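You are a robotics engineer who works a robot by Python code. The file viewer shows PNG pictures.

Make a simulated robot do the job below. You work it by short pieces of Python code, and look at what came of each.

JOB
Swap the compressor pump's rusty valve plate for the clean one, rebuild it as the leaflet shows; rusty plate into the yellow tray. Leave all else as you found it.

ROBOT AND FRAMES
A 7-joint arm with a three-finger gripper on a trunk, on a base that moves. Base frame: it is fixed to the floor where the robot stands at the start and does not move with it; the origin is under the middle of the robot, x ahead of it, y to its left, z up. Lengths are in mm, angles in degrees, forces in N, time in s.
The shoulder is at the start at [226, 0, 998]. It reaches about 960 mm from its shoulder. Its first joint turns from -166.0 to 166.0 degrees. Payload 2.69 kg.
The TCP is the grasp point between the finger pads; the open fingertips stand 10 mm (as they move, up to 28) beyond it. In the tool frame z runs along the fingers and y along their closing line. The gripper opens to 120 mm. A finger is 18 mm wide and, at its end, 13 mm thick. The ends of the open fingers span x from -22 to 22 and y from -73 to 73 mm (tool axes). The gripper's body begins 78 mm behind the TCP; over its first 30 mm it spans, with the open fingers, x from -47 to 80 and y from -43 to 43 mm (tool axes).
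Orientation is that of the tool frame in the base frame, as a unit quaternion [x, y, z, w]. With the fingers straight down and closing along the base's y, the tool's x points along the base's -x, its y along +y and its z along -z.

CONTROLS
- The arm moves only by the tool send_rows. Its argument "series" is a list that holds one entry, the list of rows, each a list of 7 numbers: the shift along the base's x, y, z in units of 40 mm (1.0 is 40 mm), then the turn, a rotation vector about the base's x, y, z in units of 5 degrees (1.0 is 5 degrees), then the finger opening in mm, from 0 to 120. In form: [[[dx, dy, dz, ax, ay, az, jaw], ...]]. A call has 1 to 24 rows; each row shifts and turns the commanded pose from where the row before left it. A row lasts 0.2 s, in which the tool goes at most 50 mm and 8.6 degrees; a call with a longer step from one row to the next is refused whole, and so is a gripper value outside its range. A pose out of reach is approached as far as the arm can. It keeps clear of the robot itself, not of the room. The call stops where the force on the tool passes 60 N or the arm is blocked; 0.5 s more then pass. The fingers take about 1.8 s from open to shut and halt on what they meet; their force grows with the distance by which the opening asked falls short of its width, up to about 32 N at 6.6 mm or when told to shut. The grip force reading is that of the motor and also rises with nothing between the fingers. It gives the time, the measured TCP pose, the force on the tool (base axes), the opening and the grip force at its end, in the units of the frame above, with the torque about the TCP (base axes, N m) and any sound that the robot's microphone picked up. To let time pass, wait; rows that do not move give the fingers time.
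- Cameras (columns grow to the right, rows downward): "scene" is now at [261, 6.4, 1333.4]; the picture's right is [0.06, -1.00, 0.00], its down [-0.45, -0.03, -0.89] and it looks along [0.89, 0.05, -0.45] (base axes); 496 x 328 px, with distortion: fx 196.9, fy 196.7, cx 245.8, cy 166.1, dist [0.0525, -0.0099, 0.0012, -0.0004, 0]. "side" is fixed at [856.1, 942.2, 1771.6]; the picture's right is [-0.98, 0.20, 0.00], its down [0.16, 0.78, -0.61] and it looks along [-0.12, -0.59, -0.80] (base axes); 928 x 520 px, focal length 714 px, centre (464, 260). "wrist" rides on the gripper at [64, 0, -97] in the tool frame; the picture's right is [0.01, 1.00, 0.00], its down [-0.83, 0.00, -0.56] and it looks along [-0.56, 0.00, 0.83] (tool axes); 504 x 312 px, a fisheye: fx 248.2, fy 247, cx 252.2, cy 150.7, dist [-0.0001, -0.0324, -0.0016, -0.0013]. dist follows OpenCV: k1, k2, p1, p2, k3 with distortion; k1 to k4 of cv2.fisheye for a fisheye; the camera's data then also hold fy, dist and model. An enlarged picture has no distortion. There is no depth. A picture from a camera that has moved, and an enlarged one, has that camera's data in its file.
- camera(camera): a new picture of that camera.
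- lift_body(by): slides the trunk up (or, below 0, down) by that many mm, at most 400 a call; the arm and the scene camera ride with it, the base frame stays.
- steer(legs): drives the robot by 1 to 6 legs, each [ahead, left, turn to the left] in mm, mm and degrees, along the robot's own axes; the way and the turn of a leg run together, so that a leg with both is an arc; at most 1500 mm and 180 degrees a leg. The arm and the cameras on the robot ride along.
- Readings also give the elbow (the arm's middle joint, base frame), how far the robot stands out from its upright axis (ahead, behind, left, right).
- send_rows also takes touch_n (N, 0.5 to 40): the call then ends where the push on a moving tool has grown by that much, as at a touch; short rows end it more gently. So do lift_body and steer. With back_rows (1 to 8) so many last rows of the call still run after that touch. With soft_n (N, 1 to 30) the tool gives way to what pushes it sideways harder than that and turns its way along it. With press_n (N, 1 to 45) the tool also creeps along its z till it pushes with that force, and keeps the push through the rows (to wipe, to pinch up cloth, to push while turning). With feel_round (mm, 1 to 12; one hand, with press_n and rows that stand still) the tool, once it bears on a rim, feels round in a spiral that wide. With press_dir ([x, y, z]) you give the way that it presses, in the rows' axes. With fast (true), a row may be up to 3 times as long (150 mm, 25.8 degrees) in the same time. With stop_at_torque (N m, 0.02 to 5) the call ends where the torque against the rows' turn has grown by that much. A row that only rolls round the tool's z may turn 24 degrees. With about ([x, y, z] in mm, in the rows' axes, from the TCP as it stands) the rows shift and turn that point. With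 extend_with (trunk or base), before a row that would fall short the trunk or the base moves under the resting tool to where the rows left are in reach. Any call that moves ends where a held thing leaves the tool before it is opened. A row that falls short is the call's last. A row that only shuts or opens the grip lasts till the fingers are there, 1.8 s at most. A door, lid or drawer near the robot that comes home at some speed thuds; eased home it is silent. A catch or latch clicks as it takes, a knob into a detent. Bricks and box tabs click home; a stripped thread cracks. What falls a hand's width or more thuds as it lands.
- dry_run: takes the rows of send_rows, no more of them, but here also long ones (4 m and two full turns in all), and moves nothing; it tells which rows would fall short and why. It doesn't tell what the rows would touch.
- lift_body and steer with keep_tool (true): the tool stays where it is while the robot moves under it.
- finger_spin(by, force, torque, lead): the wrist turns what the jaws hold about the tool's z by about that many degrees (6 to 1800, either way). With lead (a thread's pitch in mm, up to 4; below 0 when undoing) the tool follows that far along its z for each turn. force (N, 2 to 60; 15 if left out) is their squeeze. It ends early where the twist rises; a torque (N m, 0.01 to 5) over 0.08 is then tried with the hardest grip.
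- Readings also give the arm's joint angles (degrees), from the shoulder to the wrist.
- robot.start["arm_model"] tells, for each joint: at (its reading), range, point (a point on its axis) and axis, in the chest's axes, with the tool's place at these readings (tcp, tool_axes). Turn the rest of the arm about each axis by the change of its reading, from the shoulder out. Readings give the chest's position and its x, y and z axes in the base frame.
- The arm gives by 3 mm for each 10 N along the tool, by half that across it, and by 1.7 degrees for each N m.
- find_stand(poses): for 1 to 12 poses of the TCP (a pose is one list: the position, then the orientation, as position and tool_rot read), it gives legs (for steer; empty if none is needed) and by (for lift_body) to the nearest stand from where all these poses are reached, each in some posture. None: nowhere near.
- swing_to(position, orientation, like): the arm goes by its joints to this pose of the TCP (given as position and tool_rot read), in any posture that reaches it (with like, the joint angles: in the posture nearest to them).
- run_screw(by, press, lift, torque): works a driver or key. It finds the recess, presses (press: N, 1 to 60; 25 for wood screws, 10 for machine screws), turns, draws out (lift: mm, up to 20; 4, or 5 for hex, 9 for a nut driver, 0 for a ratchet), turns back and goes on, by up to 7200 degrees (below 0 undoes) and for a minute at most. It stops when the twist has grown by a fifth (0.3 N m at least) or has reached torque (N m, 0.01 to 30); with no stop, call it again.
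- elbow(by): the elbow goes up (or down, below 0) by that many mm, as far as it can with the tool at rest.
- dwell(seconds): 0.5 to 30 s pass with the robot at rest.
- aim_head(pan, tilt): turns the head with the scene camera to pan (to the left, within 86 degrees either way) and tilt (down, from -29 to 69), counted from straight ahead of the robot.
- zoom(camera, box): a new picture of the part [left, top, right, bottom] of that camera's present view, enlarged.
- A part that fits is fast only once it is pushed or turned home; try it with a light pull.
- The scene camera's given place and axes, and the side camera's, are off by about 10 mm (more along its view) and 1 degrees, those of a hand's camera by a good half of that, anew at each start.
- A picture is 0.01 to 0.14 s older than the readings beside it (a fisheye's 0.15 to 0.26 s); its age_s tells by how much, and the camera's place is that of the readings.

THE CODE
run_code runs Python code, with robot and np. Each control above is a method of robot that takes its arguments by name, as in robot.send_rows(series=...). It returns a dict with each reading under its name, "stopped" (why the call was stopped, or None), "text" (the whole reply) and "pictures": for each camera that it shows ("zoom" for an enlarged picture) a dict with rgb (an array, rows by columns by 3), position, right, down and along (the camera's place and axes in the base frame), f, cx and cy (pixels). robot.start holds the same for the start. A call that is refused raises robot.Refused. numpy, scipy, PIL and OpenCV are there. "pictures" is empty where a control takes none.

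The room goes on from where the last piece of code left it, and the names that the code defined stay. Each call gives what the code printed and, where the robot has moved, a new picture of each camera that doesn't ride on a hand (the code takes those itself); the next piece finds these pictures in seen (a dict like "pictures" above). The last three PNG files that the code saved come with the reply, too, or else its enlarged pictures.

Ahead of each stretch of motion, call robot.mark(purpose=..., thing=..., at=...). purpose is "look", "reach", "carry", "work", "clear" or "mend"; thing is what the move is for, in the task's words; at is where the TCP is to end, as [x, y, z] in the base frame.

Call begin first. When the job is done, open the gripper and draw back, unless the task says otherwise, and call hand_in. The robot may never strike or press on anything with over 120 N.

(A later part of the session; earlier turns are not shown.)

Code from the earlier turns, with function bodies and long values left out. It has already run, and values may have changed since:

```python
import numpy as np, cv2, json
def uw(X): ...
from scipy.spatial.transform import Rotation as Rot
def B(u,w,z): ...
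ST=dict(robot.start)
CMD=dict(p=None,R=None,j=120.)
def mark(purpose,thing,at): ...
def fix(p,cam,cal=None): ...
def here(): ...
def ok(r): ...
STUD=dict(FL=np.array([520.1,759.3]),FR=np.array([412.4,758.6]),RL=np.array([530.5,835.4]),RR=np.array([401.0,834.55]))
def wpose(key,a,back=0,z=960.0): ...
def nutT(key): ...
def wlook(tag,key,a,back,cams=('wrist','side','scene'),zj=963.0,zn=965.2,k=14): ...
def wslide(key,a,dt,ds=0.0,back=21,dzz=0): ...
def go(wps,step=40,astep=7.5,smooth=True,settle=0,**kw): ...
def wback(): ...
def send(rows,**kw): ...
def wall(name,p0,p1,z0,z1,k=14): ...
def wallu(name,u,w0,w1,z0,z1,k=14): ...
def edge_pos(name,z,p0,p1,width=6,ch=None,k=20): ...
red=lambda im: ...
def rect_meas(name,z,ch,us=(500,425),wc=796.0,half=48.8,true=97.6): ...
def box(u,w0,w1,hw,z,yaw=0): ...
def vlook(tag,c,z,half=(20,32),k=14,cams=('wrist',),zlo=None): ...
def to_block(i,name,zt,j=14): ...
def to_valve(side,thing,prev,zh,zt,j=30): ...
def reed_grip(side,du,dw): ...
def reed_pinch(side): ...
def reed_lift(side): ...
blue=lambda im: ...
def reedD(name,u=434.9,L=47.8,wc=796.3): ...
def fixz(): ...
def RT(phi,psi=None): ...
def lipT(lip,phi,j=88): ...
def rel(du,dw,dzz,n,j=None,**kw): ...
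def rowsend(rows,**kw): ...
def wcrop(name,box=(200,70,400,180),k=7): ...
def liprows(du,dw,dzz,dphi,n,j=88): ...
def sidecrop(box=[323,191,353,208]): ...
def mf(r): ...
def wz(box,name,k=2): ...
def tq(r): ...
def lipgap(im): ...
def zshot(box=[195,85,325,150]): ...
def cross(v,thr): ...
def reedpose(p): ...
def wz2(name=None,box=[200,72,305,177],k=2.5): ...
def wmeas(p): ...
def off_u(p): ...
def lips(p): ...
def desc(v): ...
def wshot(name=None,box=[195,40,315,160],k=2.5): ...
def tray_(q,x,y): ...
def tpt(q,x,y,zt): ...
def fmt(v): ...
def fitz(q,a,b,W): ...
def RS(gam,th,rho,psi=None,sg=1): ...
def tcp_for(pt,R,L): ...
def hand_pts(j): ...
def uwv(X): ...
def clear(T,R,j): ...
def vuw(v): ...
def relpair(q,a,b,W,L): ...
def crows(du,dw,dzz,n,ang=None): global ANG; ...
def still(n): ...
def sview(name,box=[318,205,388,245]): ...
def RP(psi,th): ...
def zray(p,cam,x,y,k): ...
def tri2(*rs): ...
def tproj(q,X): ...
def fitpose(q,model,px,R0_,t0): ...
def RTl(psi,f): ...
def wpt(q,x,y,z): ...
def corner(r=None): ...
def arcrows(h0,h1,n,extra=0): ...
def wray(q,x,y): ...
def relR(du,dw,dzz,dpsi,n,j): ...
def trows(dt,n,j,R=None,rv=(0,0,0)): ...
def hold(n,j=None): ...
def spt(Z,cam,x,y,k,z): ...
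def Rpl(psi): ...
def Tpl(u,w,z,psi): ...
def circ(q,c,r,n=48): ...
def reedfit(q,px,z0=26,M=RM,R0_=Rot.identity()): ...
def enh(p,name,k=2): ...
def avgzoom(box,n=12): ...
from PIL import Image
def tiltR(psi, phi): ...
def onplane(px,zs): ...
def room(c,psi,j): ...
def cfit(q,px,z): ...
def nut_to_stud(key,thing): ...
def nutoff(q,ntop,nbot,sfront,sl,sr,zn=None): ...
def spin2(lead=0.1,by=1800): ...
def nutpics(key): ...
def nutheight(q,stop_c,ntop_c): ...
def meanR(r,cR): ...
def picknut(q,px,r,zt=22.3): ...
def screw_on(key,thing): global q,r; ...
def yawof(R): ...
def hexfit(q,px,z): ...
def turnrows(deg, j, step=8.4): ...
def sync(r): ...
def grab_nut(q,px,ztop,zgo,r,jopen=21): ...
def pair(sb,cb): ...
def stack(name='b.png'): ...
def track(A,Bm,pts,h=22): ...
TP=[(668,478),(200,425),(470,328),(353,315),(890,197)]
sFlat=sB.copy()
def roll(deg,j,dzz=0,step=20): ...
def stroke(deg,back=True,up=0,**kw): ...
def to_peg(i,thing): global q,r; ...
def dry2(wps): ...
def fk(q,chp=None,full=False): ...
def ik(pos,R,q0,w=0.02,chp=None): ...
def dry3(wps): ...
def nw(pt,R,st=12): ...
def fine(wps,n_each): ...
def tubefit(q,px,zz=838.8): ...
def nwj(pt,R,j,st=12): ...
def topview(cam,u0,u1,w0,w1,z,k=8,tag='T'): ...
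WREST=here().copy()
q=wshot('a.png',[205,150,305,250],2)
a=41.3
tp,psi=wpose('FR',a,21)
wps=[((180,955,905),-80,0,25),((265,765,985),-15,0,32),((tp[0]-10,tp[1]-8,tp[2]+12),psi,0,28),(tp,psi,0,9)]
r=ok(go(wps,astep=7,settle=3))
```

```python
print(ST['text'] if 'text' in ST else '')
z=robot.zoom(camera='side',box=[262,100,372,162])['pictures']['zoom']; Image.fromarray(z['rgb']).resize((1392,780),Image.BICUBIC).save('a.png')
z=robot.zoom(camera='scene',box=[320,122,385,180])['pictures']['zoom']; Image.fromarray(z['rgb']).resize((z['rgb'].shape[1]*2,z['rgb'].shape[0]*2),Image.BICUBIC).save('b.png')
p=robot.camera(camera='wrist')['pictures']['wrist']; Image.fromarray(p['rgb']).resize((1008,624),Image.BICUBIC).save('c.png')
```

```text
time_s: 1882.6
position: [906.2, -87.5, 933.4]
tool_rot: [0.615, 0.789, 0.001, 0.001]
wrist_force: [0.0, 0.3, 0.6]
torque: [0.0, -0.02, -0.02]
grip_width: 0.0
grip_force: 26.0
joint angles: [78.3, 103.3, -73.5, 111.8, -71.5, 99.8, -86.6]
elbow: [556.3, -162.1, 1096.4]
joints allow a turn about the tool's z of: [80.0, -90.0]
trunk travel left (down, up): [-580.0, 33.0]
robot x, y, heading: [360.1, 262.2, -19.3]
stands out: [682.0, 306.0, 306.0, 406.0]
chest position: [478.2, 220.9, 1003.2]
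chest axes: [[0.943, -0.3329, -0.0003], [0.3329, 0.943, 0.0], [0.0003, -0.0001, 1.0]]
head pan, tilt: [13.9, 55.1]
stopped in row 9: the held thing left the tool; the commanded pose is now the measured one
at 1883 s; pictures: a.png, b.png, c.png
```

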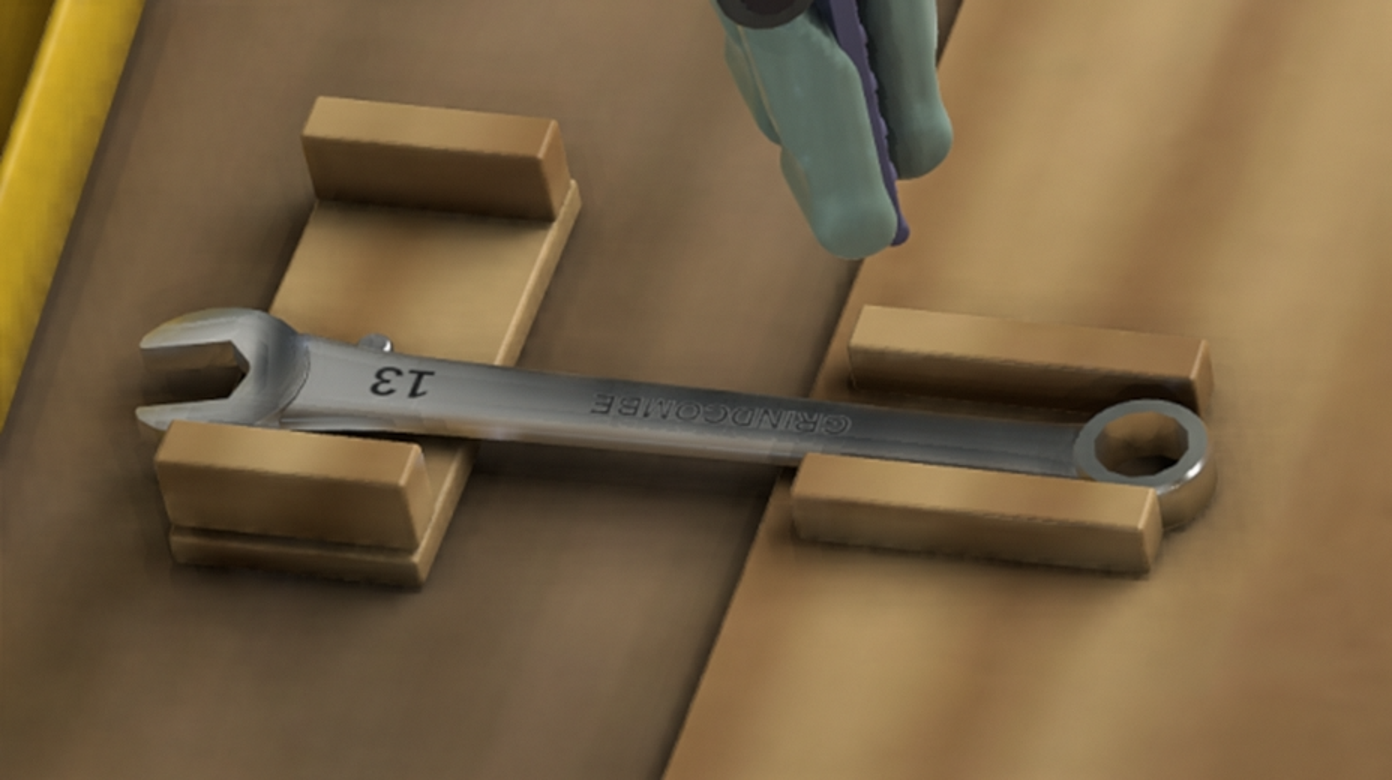

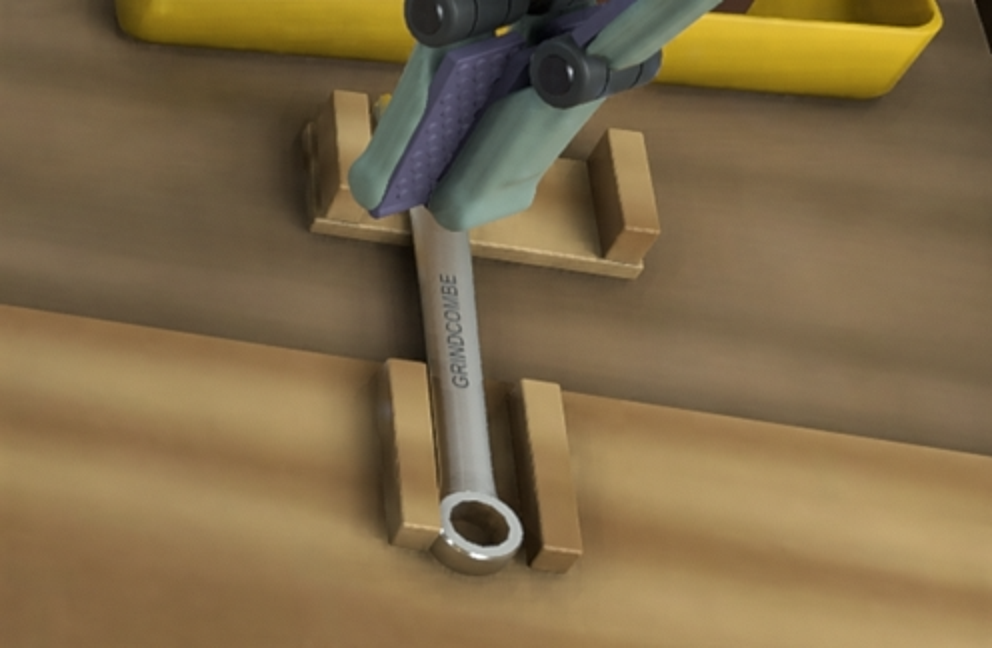

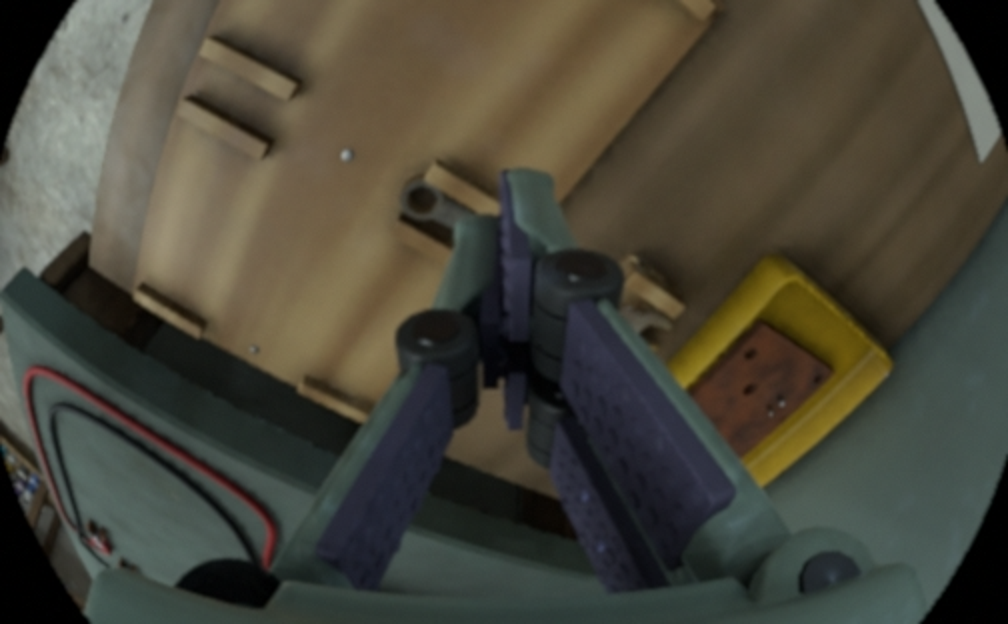

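```python
zs_=fix(robot.zoom(camera='side',box=[262,100,372,162])['pictures']['zoom'],'side'); zc_=fix(robot.zoom(camera='scene',box=[320,122,385,180])['pictures']['zoom'],'scene')
def ray(p,x,y,k):
    d=p['along']+p['right']*((x+.5)/k-p['cx'])/p['f']+p['down']*((y+.5)/k-p['cy'])/p['f']; return np.array(p['position']),d/np.linalg.norm(d)
def tri(r1,r2):
    A=np.zeros((3,3)); b=np.zeros(3)
    for o,d in (r1,r2): M=np.eye(3)-np.outer(d,d); A+=M; b+=M@o
    X=np.linalg.solve(A,b); e=np.linalg.norm((np.eye(3)-np.outer(r1[1],r1[1]))@(X-r1[0])); return uw(X).round(1),round(e,1)
for nm,s_,c_ in [('ring',(1141,444),(482,521)),('blockL rear +u top',(791,491),(388,360)),('blockL rear -u top',(806,453),(424,362)),('blockR rear +u',(847,343),(521,379)),('blockR rear -u',(864,305),(559,383)),
   ('rest blockR front -u top',(558,120),(659,229)),('rest base front -u top',(578,182),(643,262)),('rest base front +u top',(416,561),(311,218)),('G',(838,424),(460,383)),('E',(604,404),(448,279))]:
    print(nm,tri(ray(zs_,*s_,1.5),ray(zc_,*c_,2)))
def onz(r_,z): o,d=r_; return uw(o+d*(z-o[2])/d[2]).round(1)
for z in (800,805,810): print(z,[onz(ray(zs_,*p,1.5),z) for p in [(140,349),(137,412),(250,368),(500,402),(780,430)]])
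```

```text
ring (array([167.7, 867.1, 812.3]), np.float64(0.4))
blockL rear +u top (array([186.9, 917.1, 812.8]), np.float64(0.4))
blockL rear -u top (array([178.1, 917.3, 813.2]), np.float64(0.2))
blockR rear +u (array([152.9, 917.2, 812.8]), np.float64(0.2))
blockR rear -u (array([143.7, 917. , 813. ]), np.float64(0.3))
rest blockR front -u top (array([113.4, 974. , 818. ]), np.float64(0.5))
rest base front -u top (array([111.7, 973.9, 804.3]), np.float64(0.9))
rest base front +u top (array([201.1, 974.3, 804.1]), np.float64(0.2))
G (array([167.4, 915.5, 809.4]), np.float64(0.1))
E (array([167.2, 953.1, 808.8]), np.float64(0.1))
800 [array([ 156.2, 1033.1,  800. ]), array([ 170.3, 1029.2,  800. ]), array([ 158. , 1014.6,  800. ]), array([160.1, 973.4, 800. ]), array([160.2, 928.2, 800. ])]
805 [array([ 161.4, 1030.4,  805. ]), array([ 175.4, 1026.6,  805. ]), array([ 163.2, 1012. ,  805. ]), array([165.3, 971. , 805. ]), array([165.3, 926. , 805. ])]
810 [array([ 166.6, 1027.7,  810. ]), array([ 180.5, 1023.9,  810. ]), array([ 168.4, 1009.4,  810. ]), array([170.4, 968.6, 810. ]), array([170.5, 923.8, 810. ])]
at 1883 s; pictures: 2612_zoom.png, 2613_zoom.png
```

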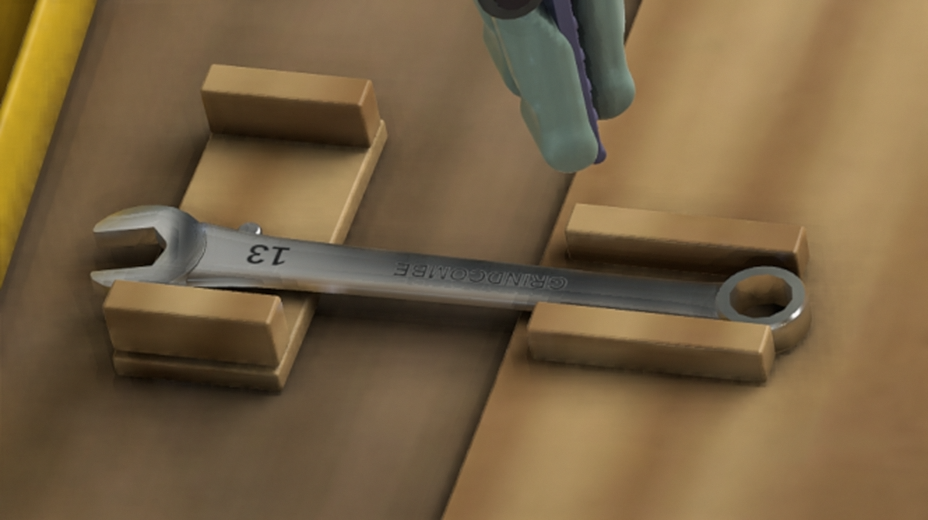

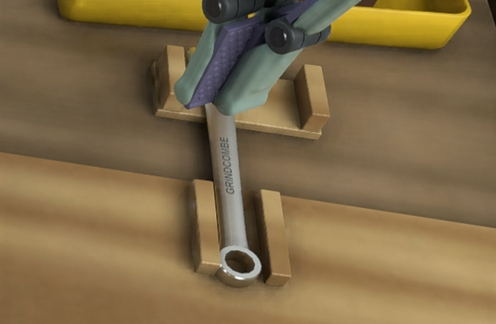

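```python
print(onz(ray(zs_,780,478,1.5),804.3),onz(ray(zs_,822,372,1.5),804.3),onz(ray(zc_,490,378,2),804.3),onz(ray(zc_,600,397,2),804.3))
mark('mend','wrench, fallen across its rest',(167.4,947.5,830))
r=ok(go([((175,937,890),-12,26,25),((167.4,947.5,860),0,26,15)],settle=3))
q=wshot('a.png',[170,20,340,190],2); print(uw(q['tp']))
```

```text
[175.2 923.5 804.3] [150.8 923.2 804.3] [156.9 923.3 804.3] [128.7 922.4 804.3]
t1885.7 read [167.4, 947.4, 859.0] F [0.3, -0.2, -1.0] T [-0.02, -0.02, -0.05] g 25.9 0.1 J [73, 96, -82, 101, -82, 96, -152]
    mean force: [0.27, -0.12, 0.2]
    est [167.15, 947.57, 860.08] rot [-0.14, 0.01, -0.01] resid [-0.4, 0.1, 0.1] [-0.33, 0.03, -0.03]
[166.6 947.8 861.2]
at 1886 s; pictures: scene, side, a.png
```

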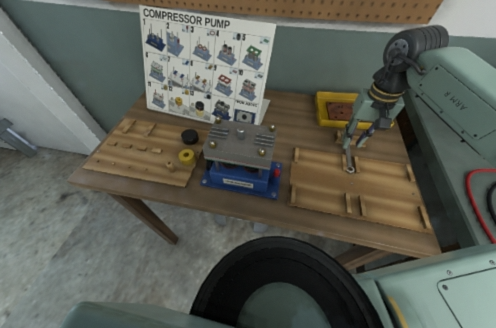

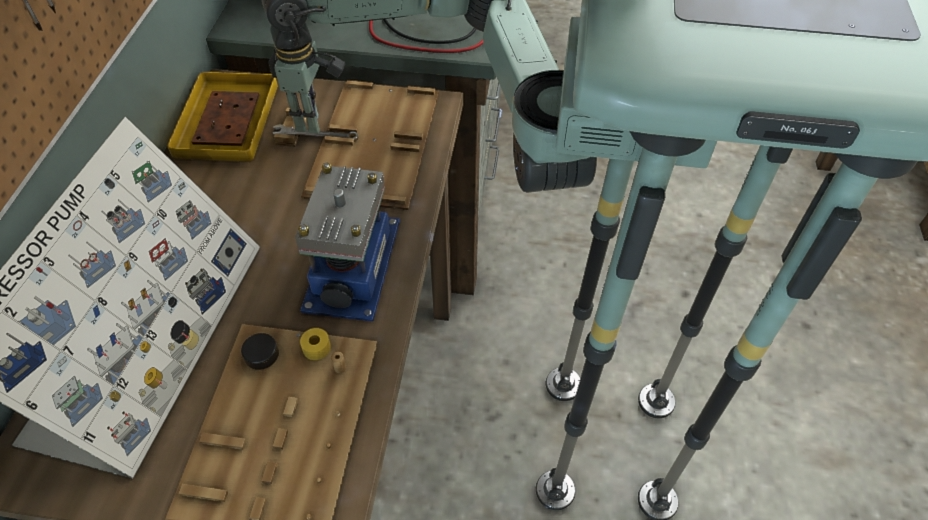

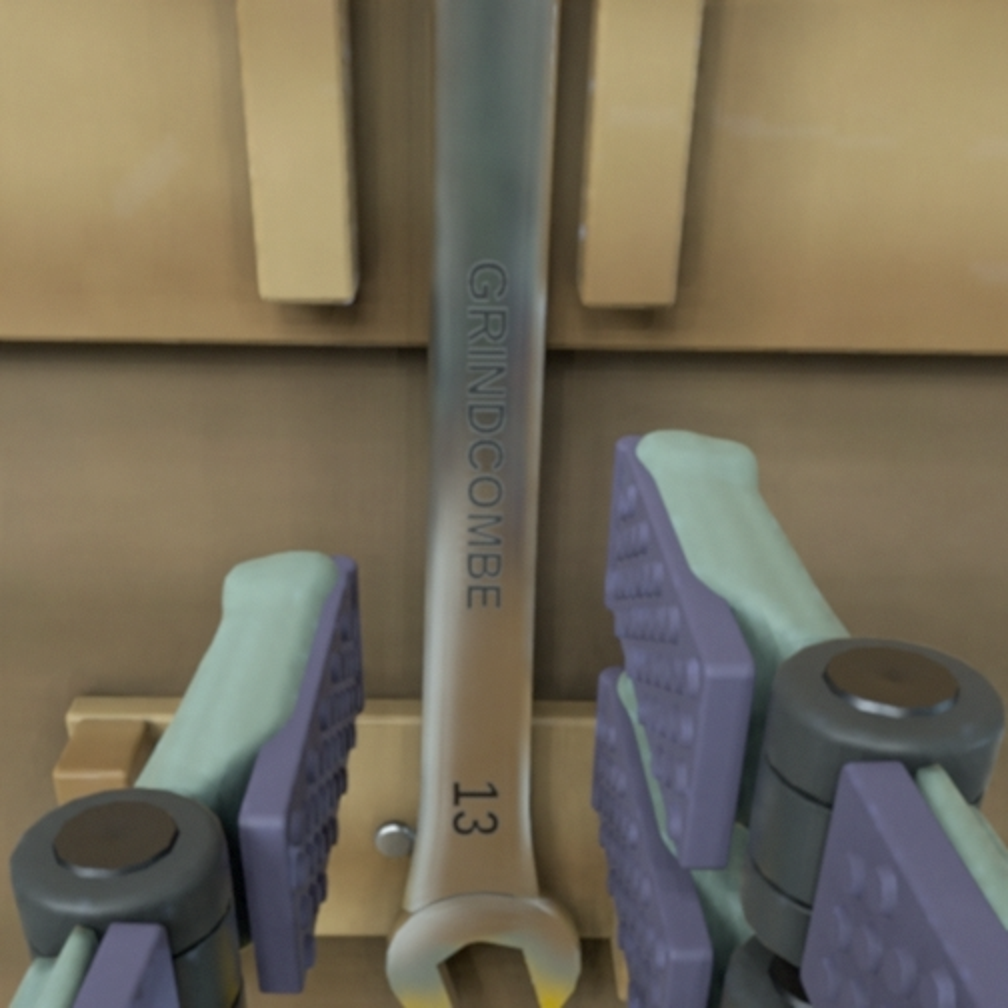

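```python
b0=wpt(q,600,349,804.3); b1=wpt(q,570,717,804.3); print(b0.round(1),b1.round(1))
M=[(wpt(q,*a_,807)+wpt(q,*b_,807))/2 for a_,b_ in [((436,100),(554,100)),((428,450),(540,450)),((422,700),(530,700))]]; print(np.round(M,1))
off=here()-uw(q['tp']); tu=M[1][0]+off[0]; tw=(b0[1]+b1[1])/2+off[1]; print(tu,tw)
r=ok(go([((tu,tw,842),0,26,10)],smooth=False))
r=go([((tu,tw,828),0,26,2.5)],smooth=False,touch_n=3)
r=send(rel(0,0,0.6,1,26)+hold(3,0)); print(here())
q=wshot('a.png',[170,60,340,230],2)
```

```text
[180.6 925.9 804.3] [179.4 976.1 804.3]
[[168.1 900.  807. ]
 [167.1 937.  807. ]
 [166.3 971.7 807. ]]
167.67534701203274 950.7204777430693
t1886.5 read [168.4, 951.5, 841.2] F [-0.2, -0.3, -0.5] T [-0.01, -0.01, 0.03] g 25.9 0.1 J [73, 95, -84, 101, -84, 95, -152]
    est [167.99, 951.13, 841.8] rot [-0.1, 0.03, -0.02] resid [0.7, 0.9, -0.4] [-0.33, 0.09, -0.06]
t1888.2 read [167.1, 950.5, 828.5] F [0.2, -1.0, 1.8] T [0.04, 0.07, -0.02] g 25.9 0.1 J [73, 94, -85, 102, -85, 94, -152]
    est [167.45, 950.72, 827.98] rot [-0.07, 0.02, -0.01] resid [-0.7, 0.0, -0.1] [-0.29, 0.09, -0.04]
t1889.4 read [167.1, 951.8, 827.5] F [-0.1, 0.8, 1.3] T [0.04, 0.05, 0.02] g 13.9 31.6 J [73, 94, -85, 101, -85, 94, -152]
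    mean force: [0.18, -0.03, 0.73]
    est [167.14, 951.18, 828.13] rot [-0.1, 0.04, -0.0] resid [-0.9, 1.3, -1.3] [-0.17, 0.08, 0.04]
[167.1 951.2 828.1]
at 1889 s; pictures: scene, side, a.png
```

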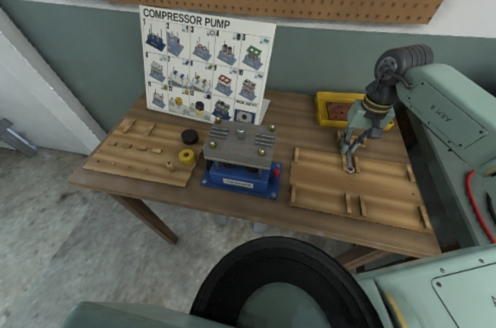

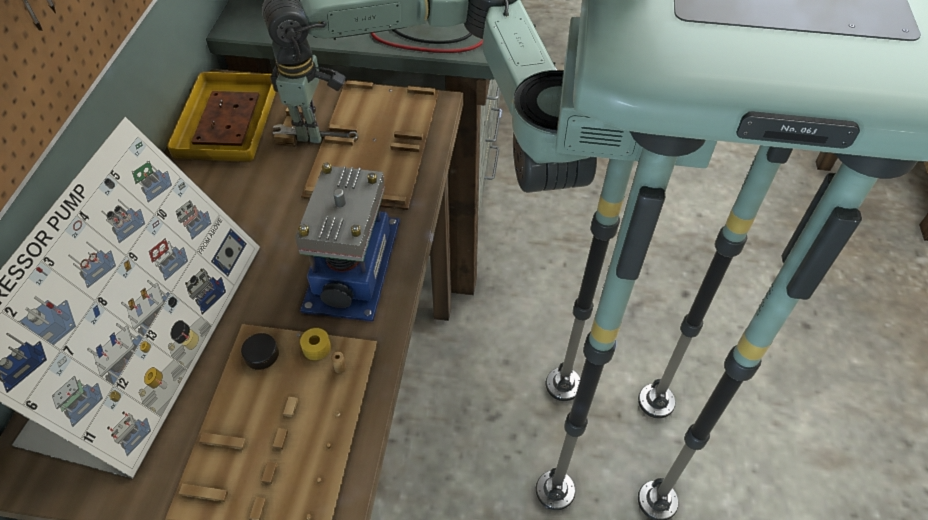

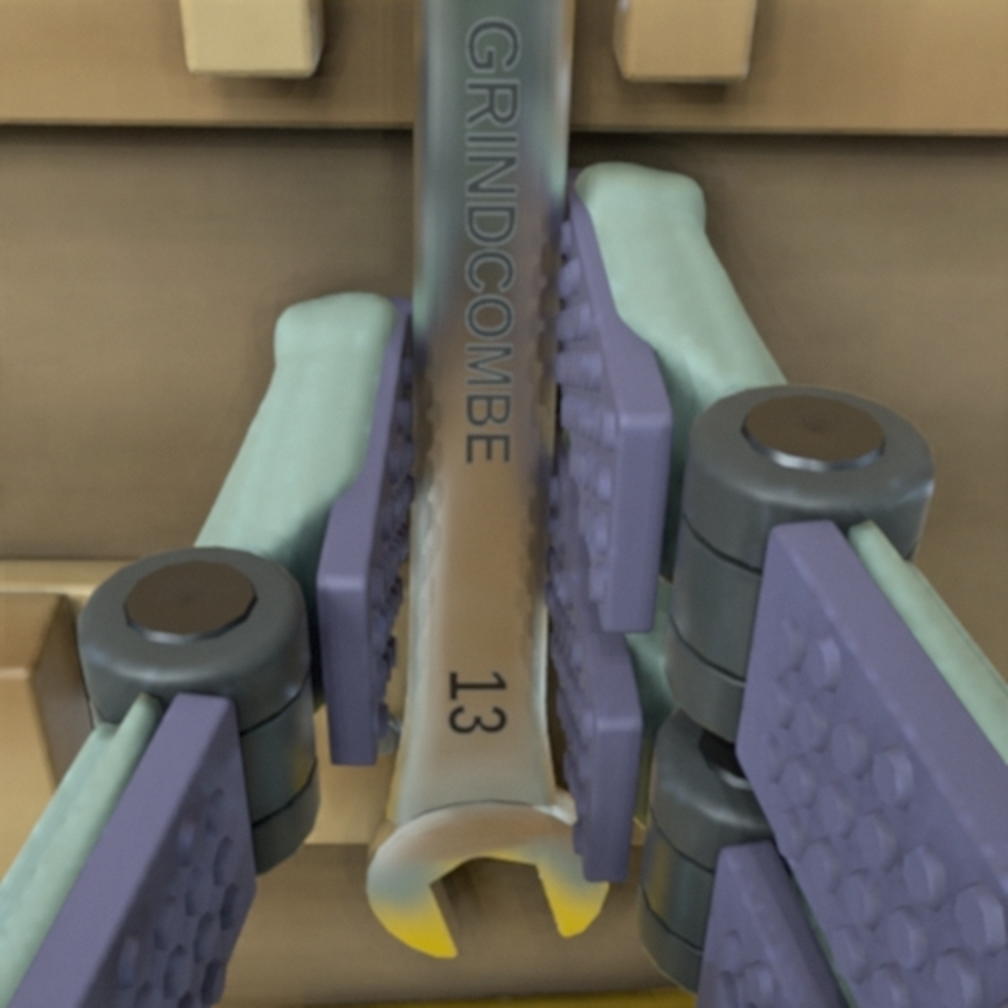

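```python
h=here()
r=ok(go([((h[0],h[1],h[2]+4),None,0,2),((h[0],h[1],h[2]+30),None,0,9)],smooth=False,settle=2))
q=wshot('a.png',[205,140,305,240],2)
z=robot.zoom(camera='side',box=[262,95,372,157])['pictures']['zoom']; Image.fromarray(z['rgb']).resize((1392,780),Image.BICUBIC).save('b.png'); zs_=fix(z,'side')
```

```text
t1890.9 read [167.8, 950.6, 858.5] F [0.4, -0.8, -1.5] T [-0.02, -0.02, -0.02] g 13.9 31.8 J [73, 96, -82, 100, -82, 96, -152]
    mean force: [-0.3, 0.15, 0.0]
    est [167.43, 951.17, 858.25] rot [-0.13, 0.05, -0.0] resid [0.8, -0.0, 0.3] [-0.15, 0.05, -0.0]
at 1891 s; pictures: scene, side, a.png, b.png
```

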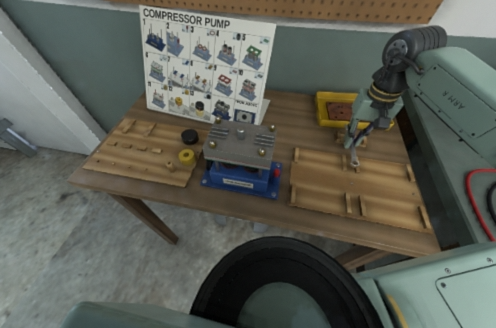

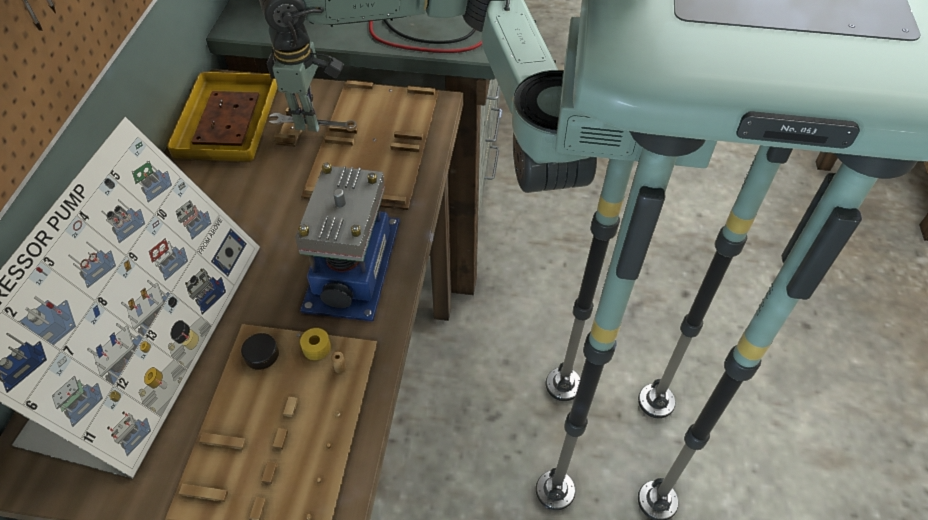

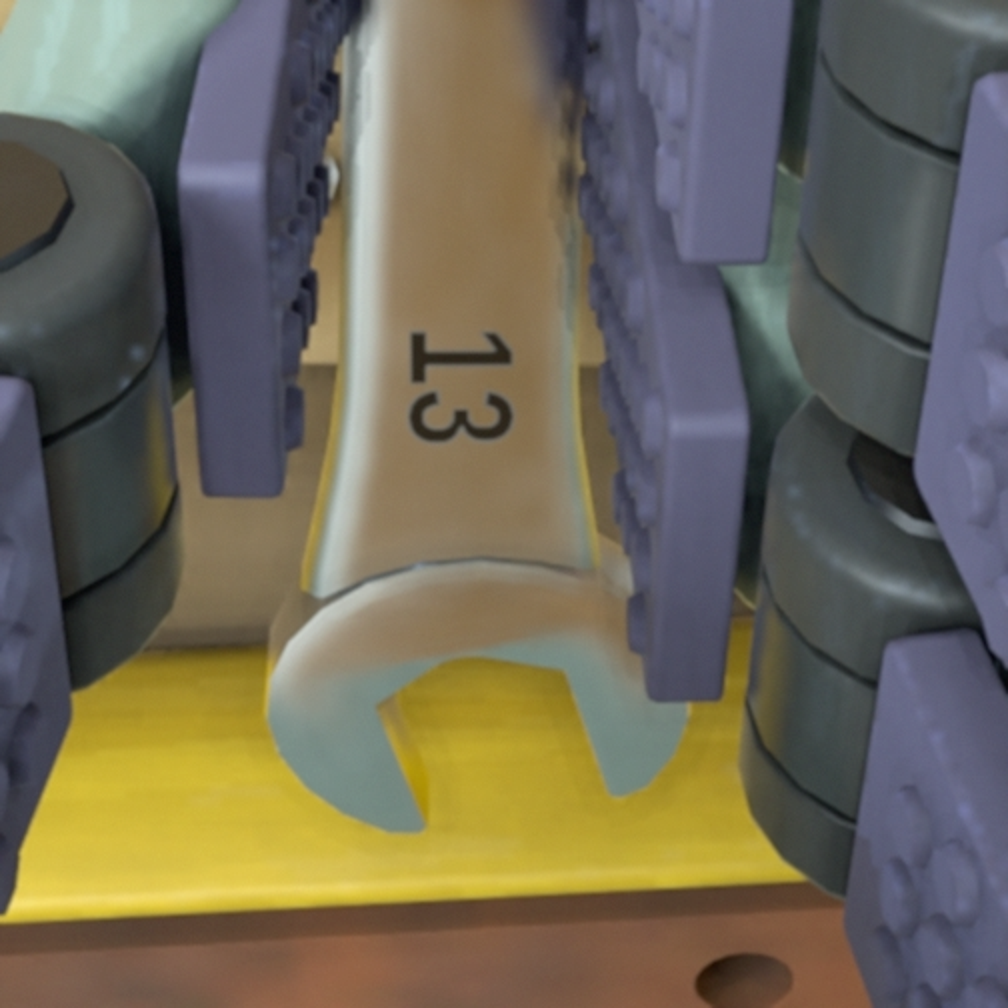

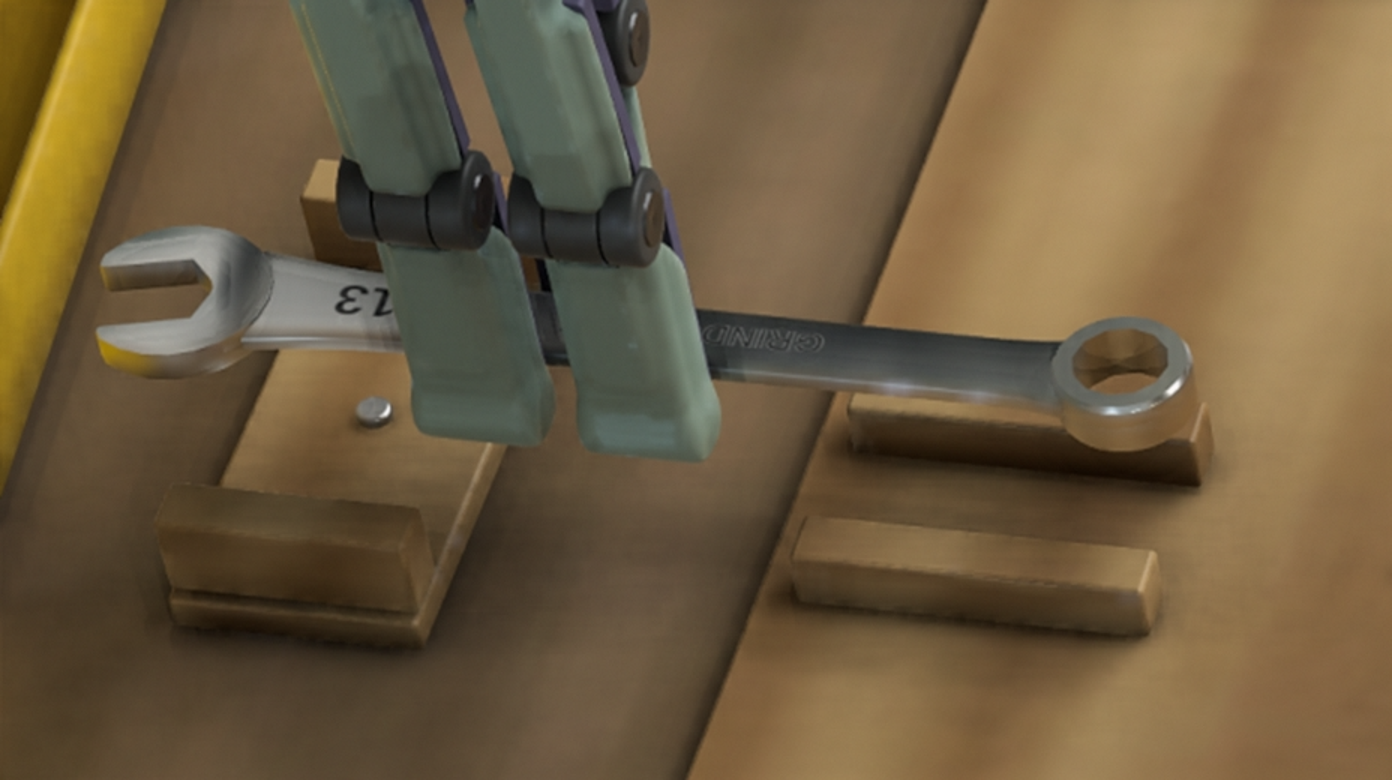

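```python
for zt in (17,18,19):
    L0,L1,R0_,R1=[tpt(q,*p,zt)[:2] for p in [(376,706),(424,830),(566,670),(612,794)]]; T_=tpt(q,478,658,zt)[:2]
    d=(L1-L0)+(R1-R0_); d/=np.linalg.norm(d); n=np.array([-d[1],d[0]])
    wdt=abs((R0_+R1-L0-L1)@n/2); m0=(L0+R0_)/2
    print(zt,'dir',np.degrees(np.arctan2(d[1],-d[0])).round(1),'width',wdt.round(2),'root mid',m0.round(2),'throat',T_.round(2),'centre',(m0+d*4.2).round(2))
def wray(x,y): o,d=tray_(q,x,y); return q['tp']+q['tR'].apply(o),q['tR'].apply(d)
for nm,w_,s_ in [('L0',(376,706),(194,259)),('L1',(424,830),(102,265)),('R0',(566,670),(190,317)),('R1',(612,794),(97,327))]:
    X,e=tri(wray(*w_),ray(zs_,*s_,1.5)); print(nm,X,e,CMD['R'].inv().apply(B(*X)-CMD['p']).round(1))
```

```text
17 dir 15.0 width 13.68 root mid [-61.    0.4] throat [-58.1   0.9] centre [-65.1   1.5]
18 dir 15.0 width 13.8 root mid [-62.2   0.4] throat [-59.2   0.9] centre [-66.2   1.5]
19 dir 15.0 width 13.93 root mid [-63.3   0.4] throat [-60.3   0.9] centre [-67.3   1.5]
L0 [ 162.3 1014.6  840.3] 1.1 [-63.4  -5.1  18.1]
L1 [ 165.5 1028.1  840.2] 1.0 [-76.9  -1.9  18.2]
R0 [ 175.3 1011.2  840.3] 1.0 [-60.    7.9  18.1]
R1 [ 179.  1024.8  839.8] 1.0 [-73.6  11.6  18.6]
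at 1891 s; pictures: none, as the robot has not moved
```

```python
WJ=np.array([-66.5,1.5,21.]); WA=15.0; ZW=960.5
a=41.3; tp,psi=wpose('FR',a,21,ZW); print(np.round(tp,1))
mark('carry','wrench to the front-right nut',tp)
wps=[((180,925,880),1,0,13),((290,745,975),18,0,20),((tp[0]-16,tp[1]-10,tp[2]+6),psi,0,18),(tp,psi,0,8)]
r=ok(go(wps,astep=5,settle=3)); print(r['joint angles'],r['grip_width'])
wlook('K','FR',a,21,zj=ZW+3)
```

```text
[367.7 683.9 981.5]
t1896.1 read [363.2, 681.2, 985.1] F [1.1, 0.1, 0.6] T [-0.02, 0.02, -0.02] g 13.9 32.2 J [83, 109, -45, 143, -42, 98, -135]
    est [362.46, 681.11, 984.51] rot [0.09, -0.01, 26.31] resid [0.1, 0.8, 1.5] [0.16, -0.06, 0.02]
t1897.2 read [367.4, 684.5, 981.6] F [-0.7, 0.4, -1.1] T [0.01, -0.01, 0.0] g 13.9 31.9 J [82, 110, -46, 143, -43, 97, -135]
    mean force: [0.08, -0.1, -0.56]
    est [367.46, 684.26, 982.0] rot [0.1, 0.01, 26.33] resid [-0.7, -0.4, -1.1] [0.06, 0.04, 0.06]
[81.8, 110.0, -46.1, 143.2, -42.9, 96.8, -134.6] 13.9
picture right = +t = [0.75, -0.66] (u,w); 14 px per mm
at 1897 s; pictures: scene, side, a.png
```

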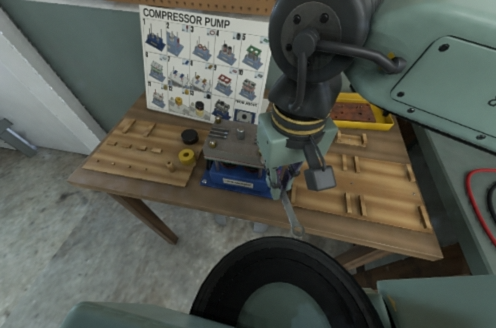

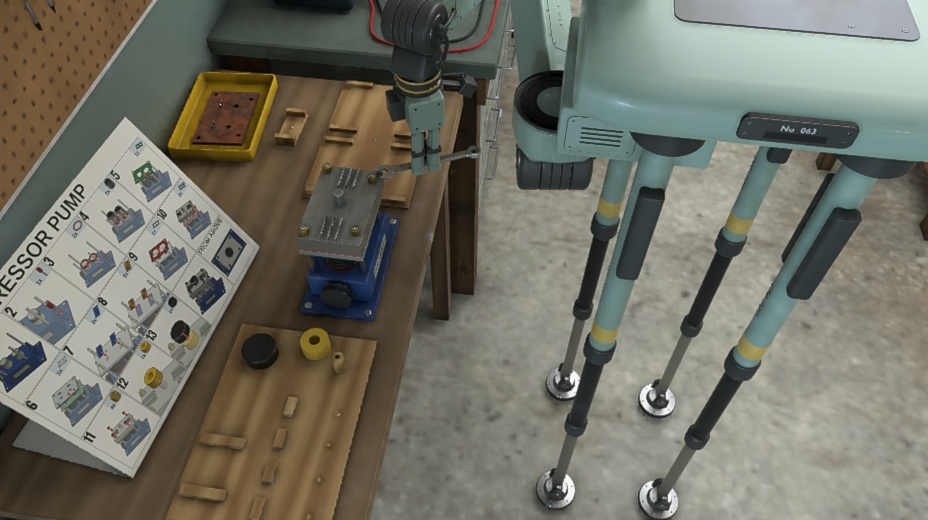

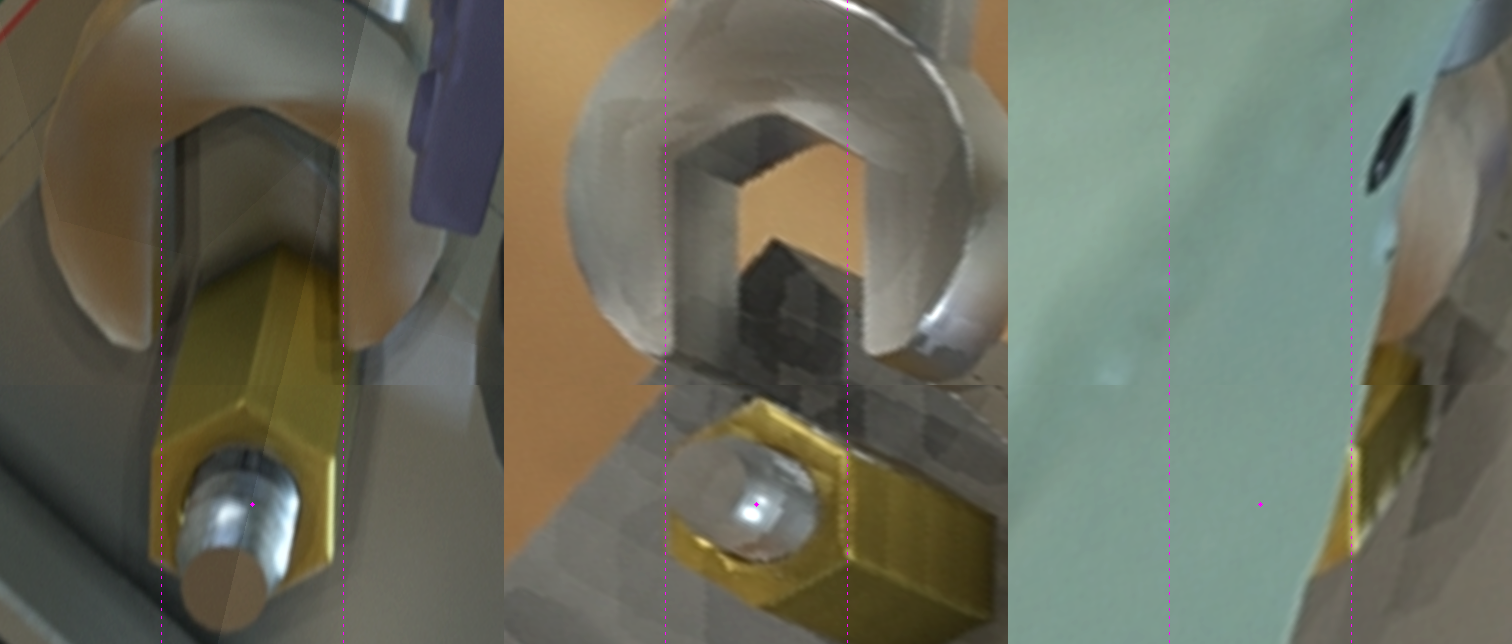

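```python
mark('work','front-right nut, tightened with the wrench',wpose('FR',a-30,0,ZW)[0])
r=wslide('FR',a,0.4,0,21,dzz=0.5); r=send(hold(2,0)); print(nutT('FR'))
wlook('K','FR',a,0,cams=('wrist','side'))
```

```text
t1897.7 read [369.1, 685.3, 980.7] F [-0.4, 0.4, -0.5] T [0.01, -0.01, -0.04] g 13.9 31.6 J [81, 110, -47, 143, -43, 96, -134]
    est [369.37, 685.5, 981.07] rot [0.13, 0.01, 26.33] resid [-0.0, -0.7, -1.2] [0.12, -0.01, 0.0]
t1900.1 read [380.5, 698.2, 979.9] F [-0.7, -1.2, -0.1] T [-0.0, -0.01, 0.02] g 13.9 32.2 J [78, 112, -49, 141, -44, 95, -134]
    stopped in row 8: the force on the tool changed by as much as was asked; the commanded pose now lies on the row's line, as far along as the tool got
    est [380.45, 698.42, 980.7] rot [0.13, 0.02, 26.33] resid [-1.5, -0.9, -1.0] [-0.0, 0.05, -0.01]
t1900.6 read [380.5, 698.2, 979.9] F [0.8, -0.8, -0.9] T [0.0, 0.0, 0.01] g 13.9 31.6 J [78, 112, -49, 141, -44, 95, -134]
    mean force: [-0.63, -0.22, -0.97]
    est [380.45, 698.42, 980.7] rot [0.13, 0.02, 26.33] resid [-0.3, 0.2, -0.7] [0.0, 0.04, -0.0]
0.01807644928009869
picture right = +t = [0.75, -0.66] (u,w); 14 px per mm
at 1901 s; pictures: scene, side, a.png
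```

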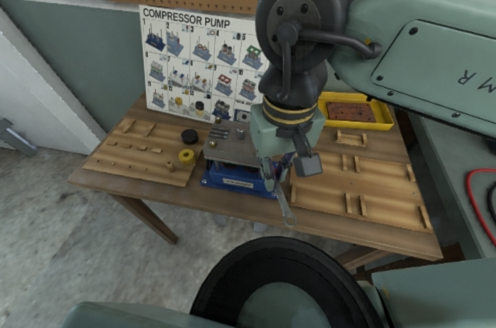

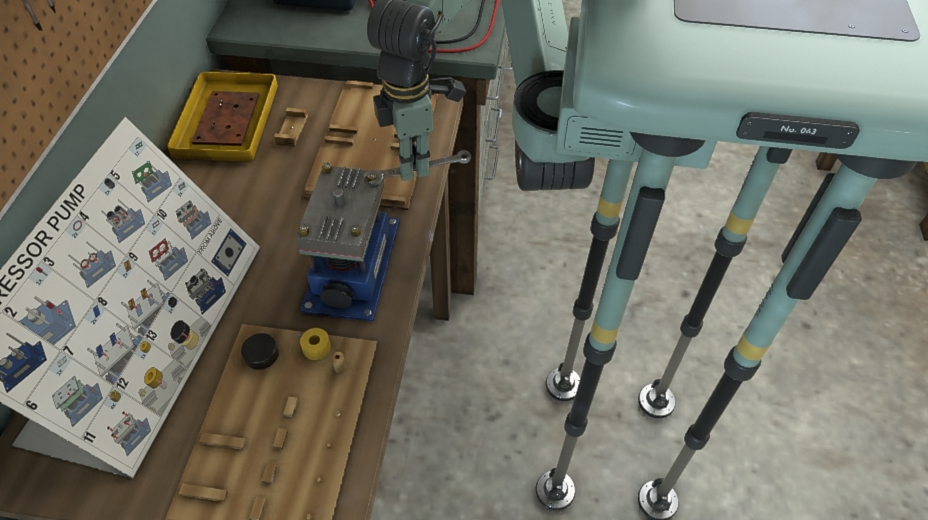

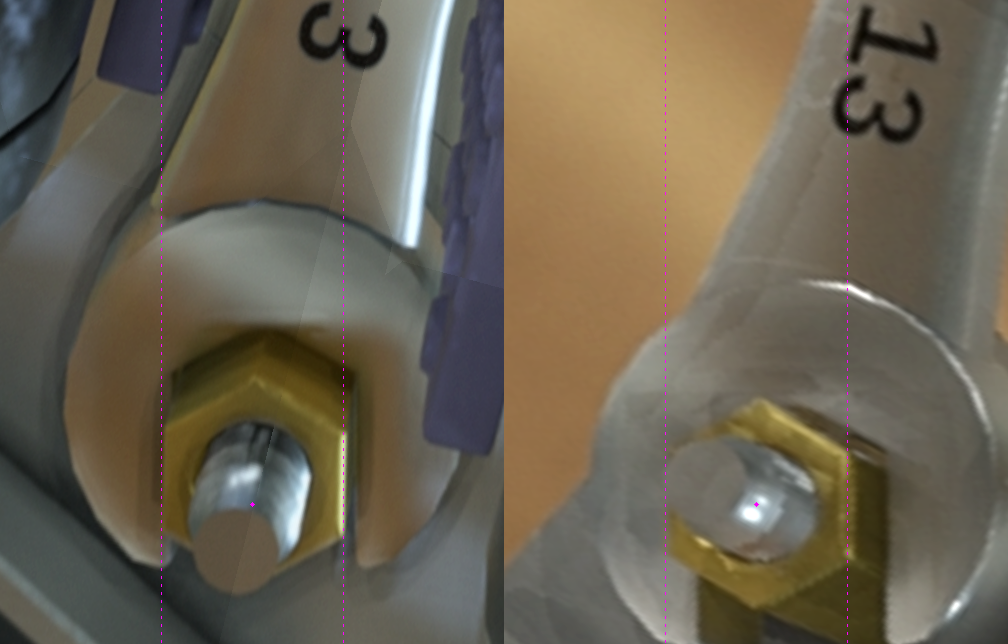

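```python
def arcs(key,deg,step=2.0,**kw):
    c=B(*STUD[key],0); n=int(np.ceil(abs(deg)/step)); p=CMD['p'].copy(); rows=[]; Rz=Rot.from_euler('z',deg/n,degrees=True)
    for i in range(n):
        q_=c+Rz.apply(p-c); rows.append([*((q_-p)/40),0,0,deg/n/5,0]); p=q_
    r=send(rows,**kw); T=nutT(key); print('    jaw angle %.1f torque about nut %.2f'%(yawof(Rot.from_quat(r['tool_rot']))+WA,T)); return r,T
tot=0
r,T=arcs('FR',-20,touch_n=8); 
```

```text
t1903.1 read [402.9, 693.3, 981.3] F [-3.7, -1.2, -1.9] T [0.13, -0.03, -0.09] g 13.9 31.9 J [73, 113, -49, 142, -44, 95, -108]
    est [402.96, 691.13, 980.7] rot [0.12, 0.04, 6.33] (loaded)
    jaw angle 21.4 torque about nut 0.14
at 1903 s; pictures: scene, side
```

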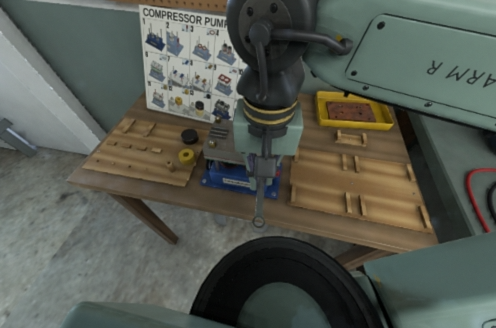

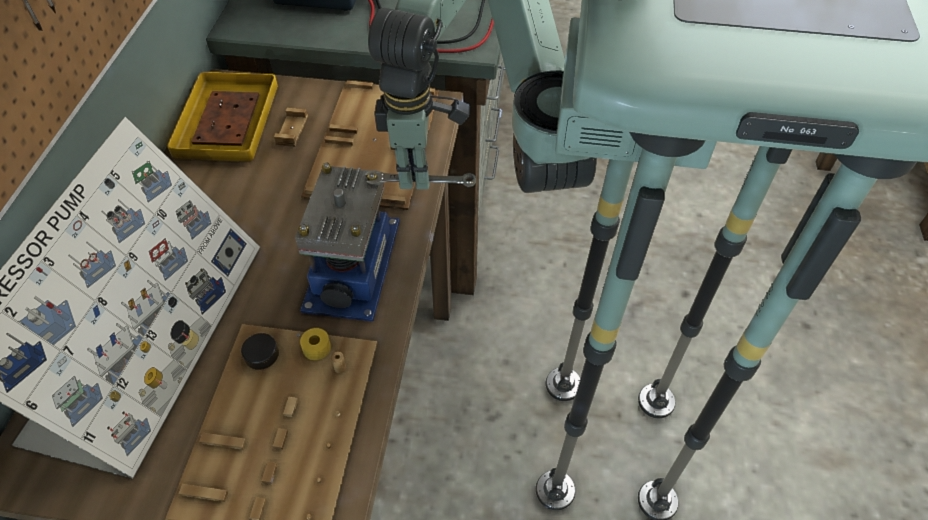

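```python
r,T=arcs('FR',-16,touch_n=10)
```

```text
t1905.1 read [422.1, 691.1, 980.4] F [-4.9, -2.2, 0.3] T [-0.02, -0.1, -0.08] g 13.9 32.0 J [68, 113, -49, 141, -44, 94, -88]
    est [421.92, 691.14, 980.7] rot [0.12, 0.06, -9.67] (loaded)
    jaw angle 5.4 torque about nut 0.27
at 1905 s; pictures: scene, side
```

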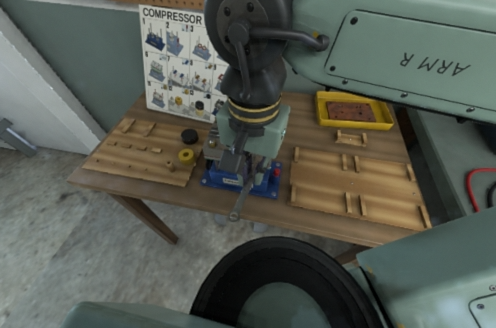

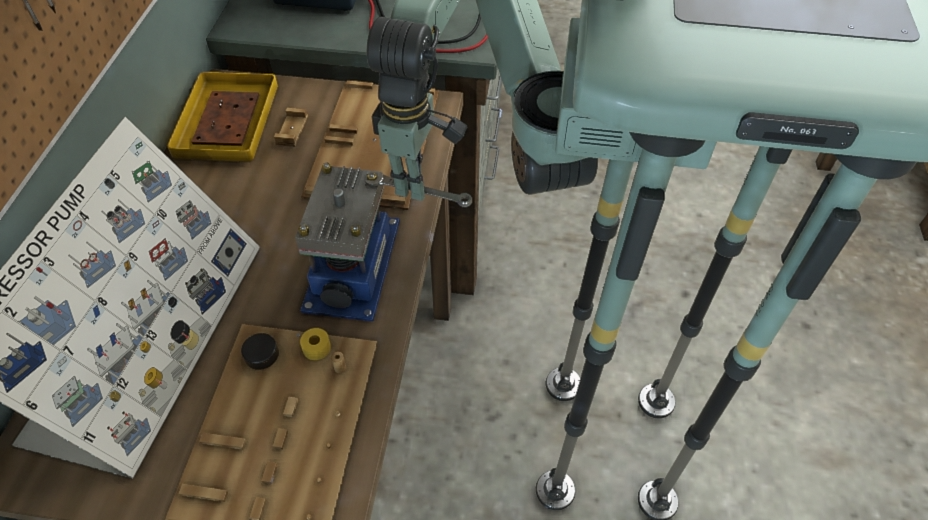

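```python
r,T=arcs('FR',-20,touch_n=10); r=send(hold(2,0)); print(nutT('FR'))
print(track(sFlat,stack()['rgb'],TP))
a1=yawof(Rot.from_quat(r['tool_rot']))+WA
wlook('K','FR',a1,0,cams=('wrist','side'))
```

```text
t1907.6 read [444.0, 697.7, 980.0] F [-9.1, 0.7, -1.1] T [0.04, -0.15, -0.03] g 13.9 31.6 J [61, 112, -51, 139, -46, 96, -62]
    est [444.42, 698.46, 980.7] rot [0.1, 0.08, -29.67] (loaded)
    jaw angle -14.6 torque about nut 0.50
t1908.1 read [443.5, 699.4, 980.5] F [-8.0, 0.1, -2.0] T [0.01, -0.13, -0.24] g 13.9 31.8 J [61, 112, -51, 139, -46, 96, -62]
    mean force: [-2.37, -7.99, -1.38]
    est [444.42, 698.46, 980.7] rot [0.1, 0.08, -29.67] (loaded)
0.24290077210673355
[(0.15, -2.38, 0.96), (0.31, 0.65, 0.99), (-4.67, -0.11, 0.67), (-4.23, -0.88, 0.83), (-0.03, -0.06, 1.0)]
picture right = +t = [0.97, 0.26] (u,w); 14 px per mm
at 1908 s; pictures: scene, side, b.png, a.png
```

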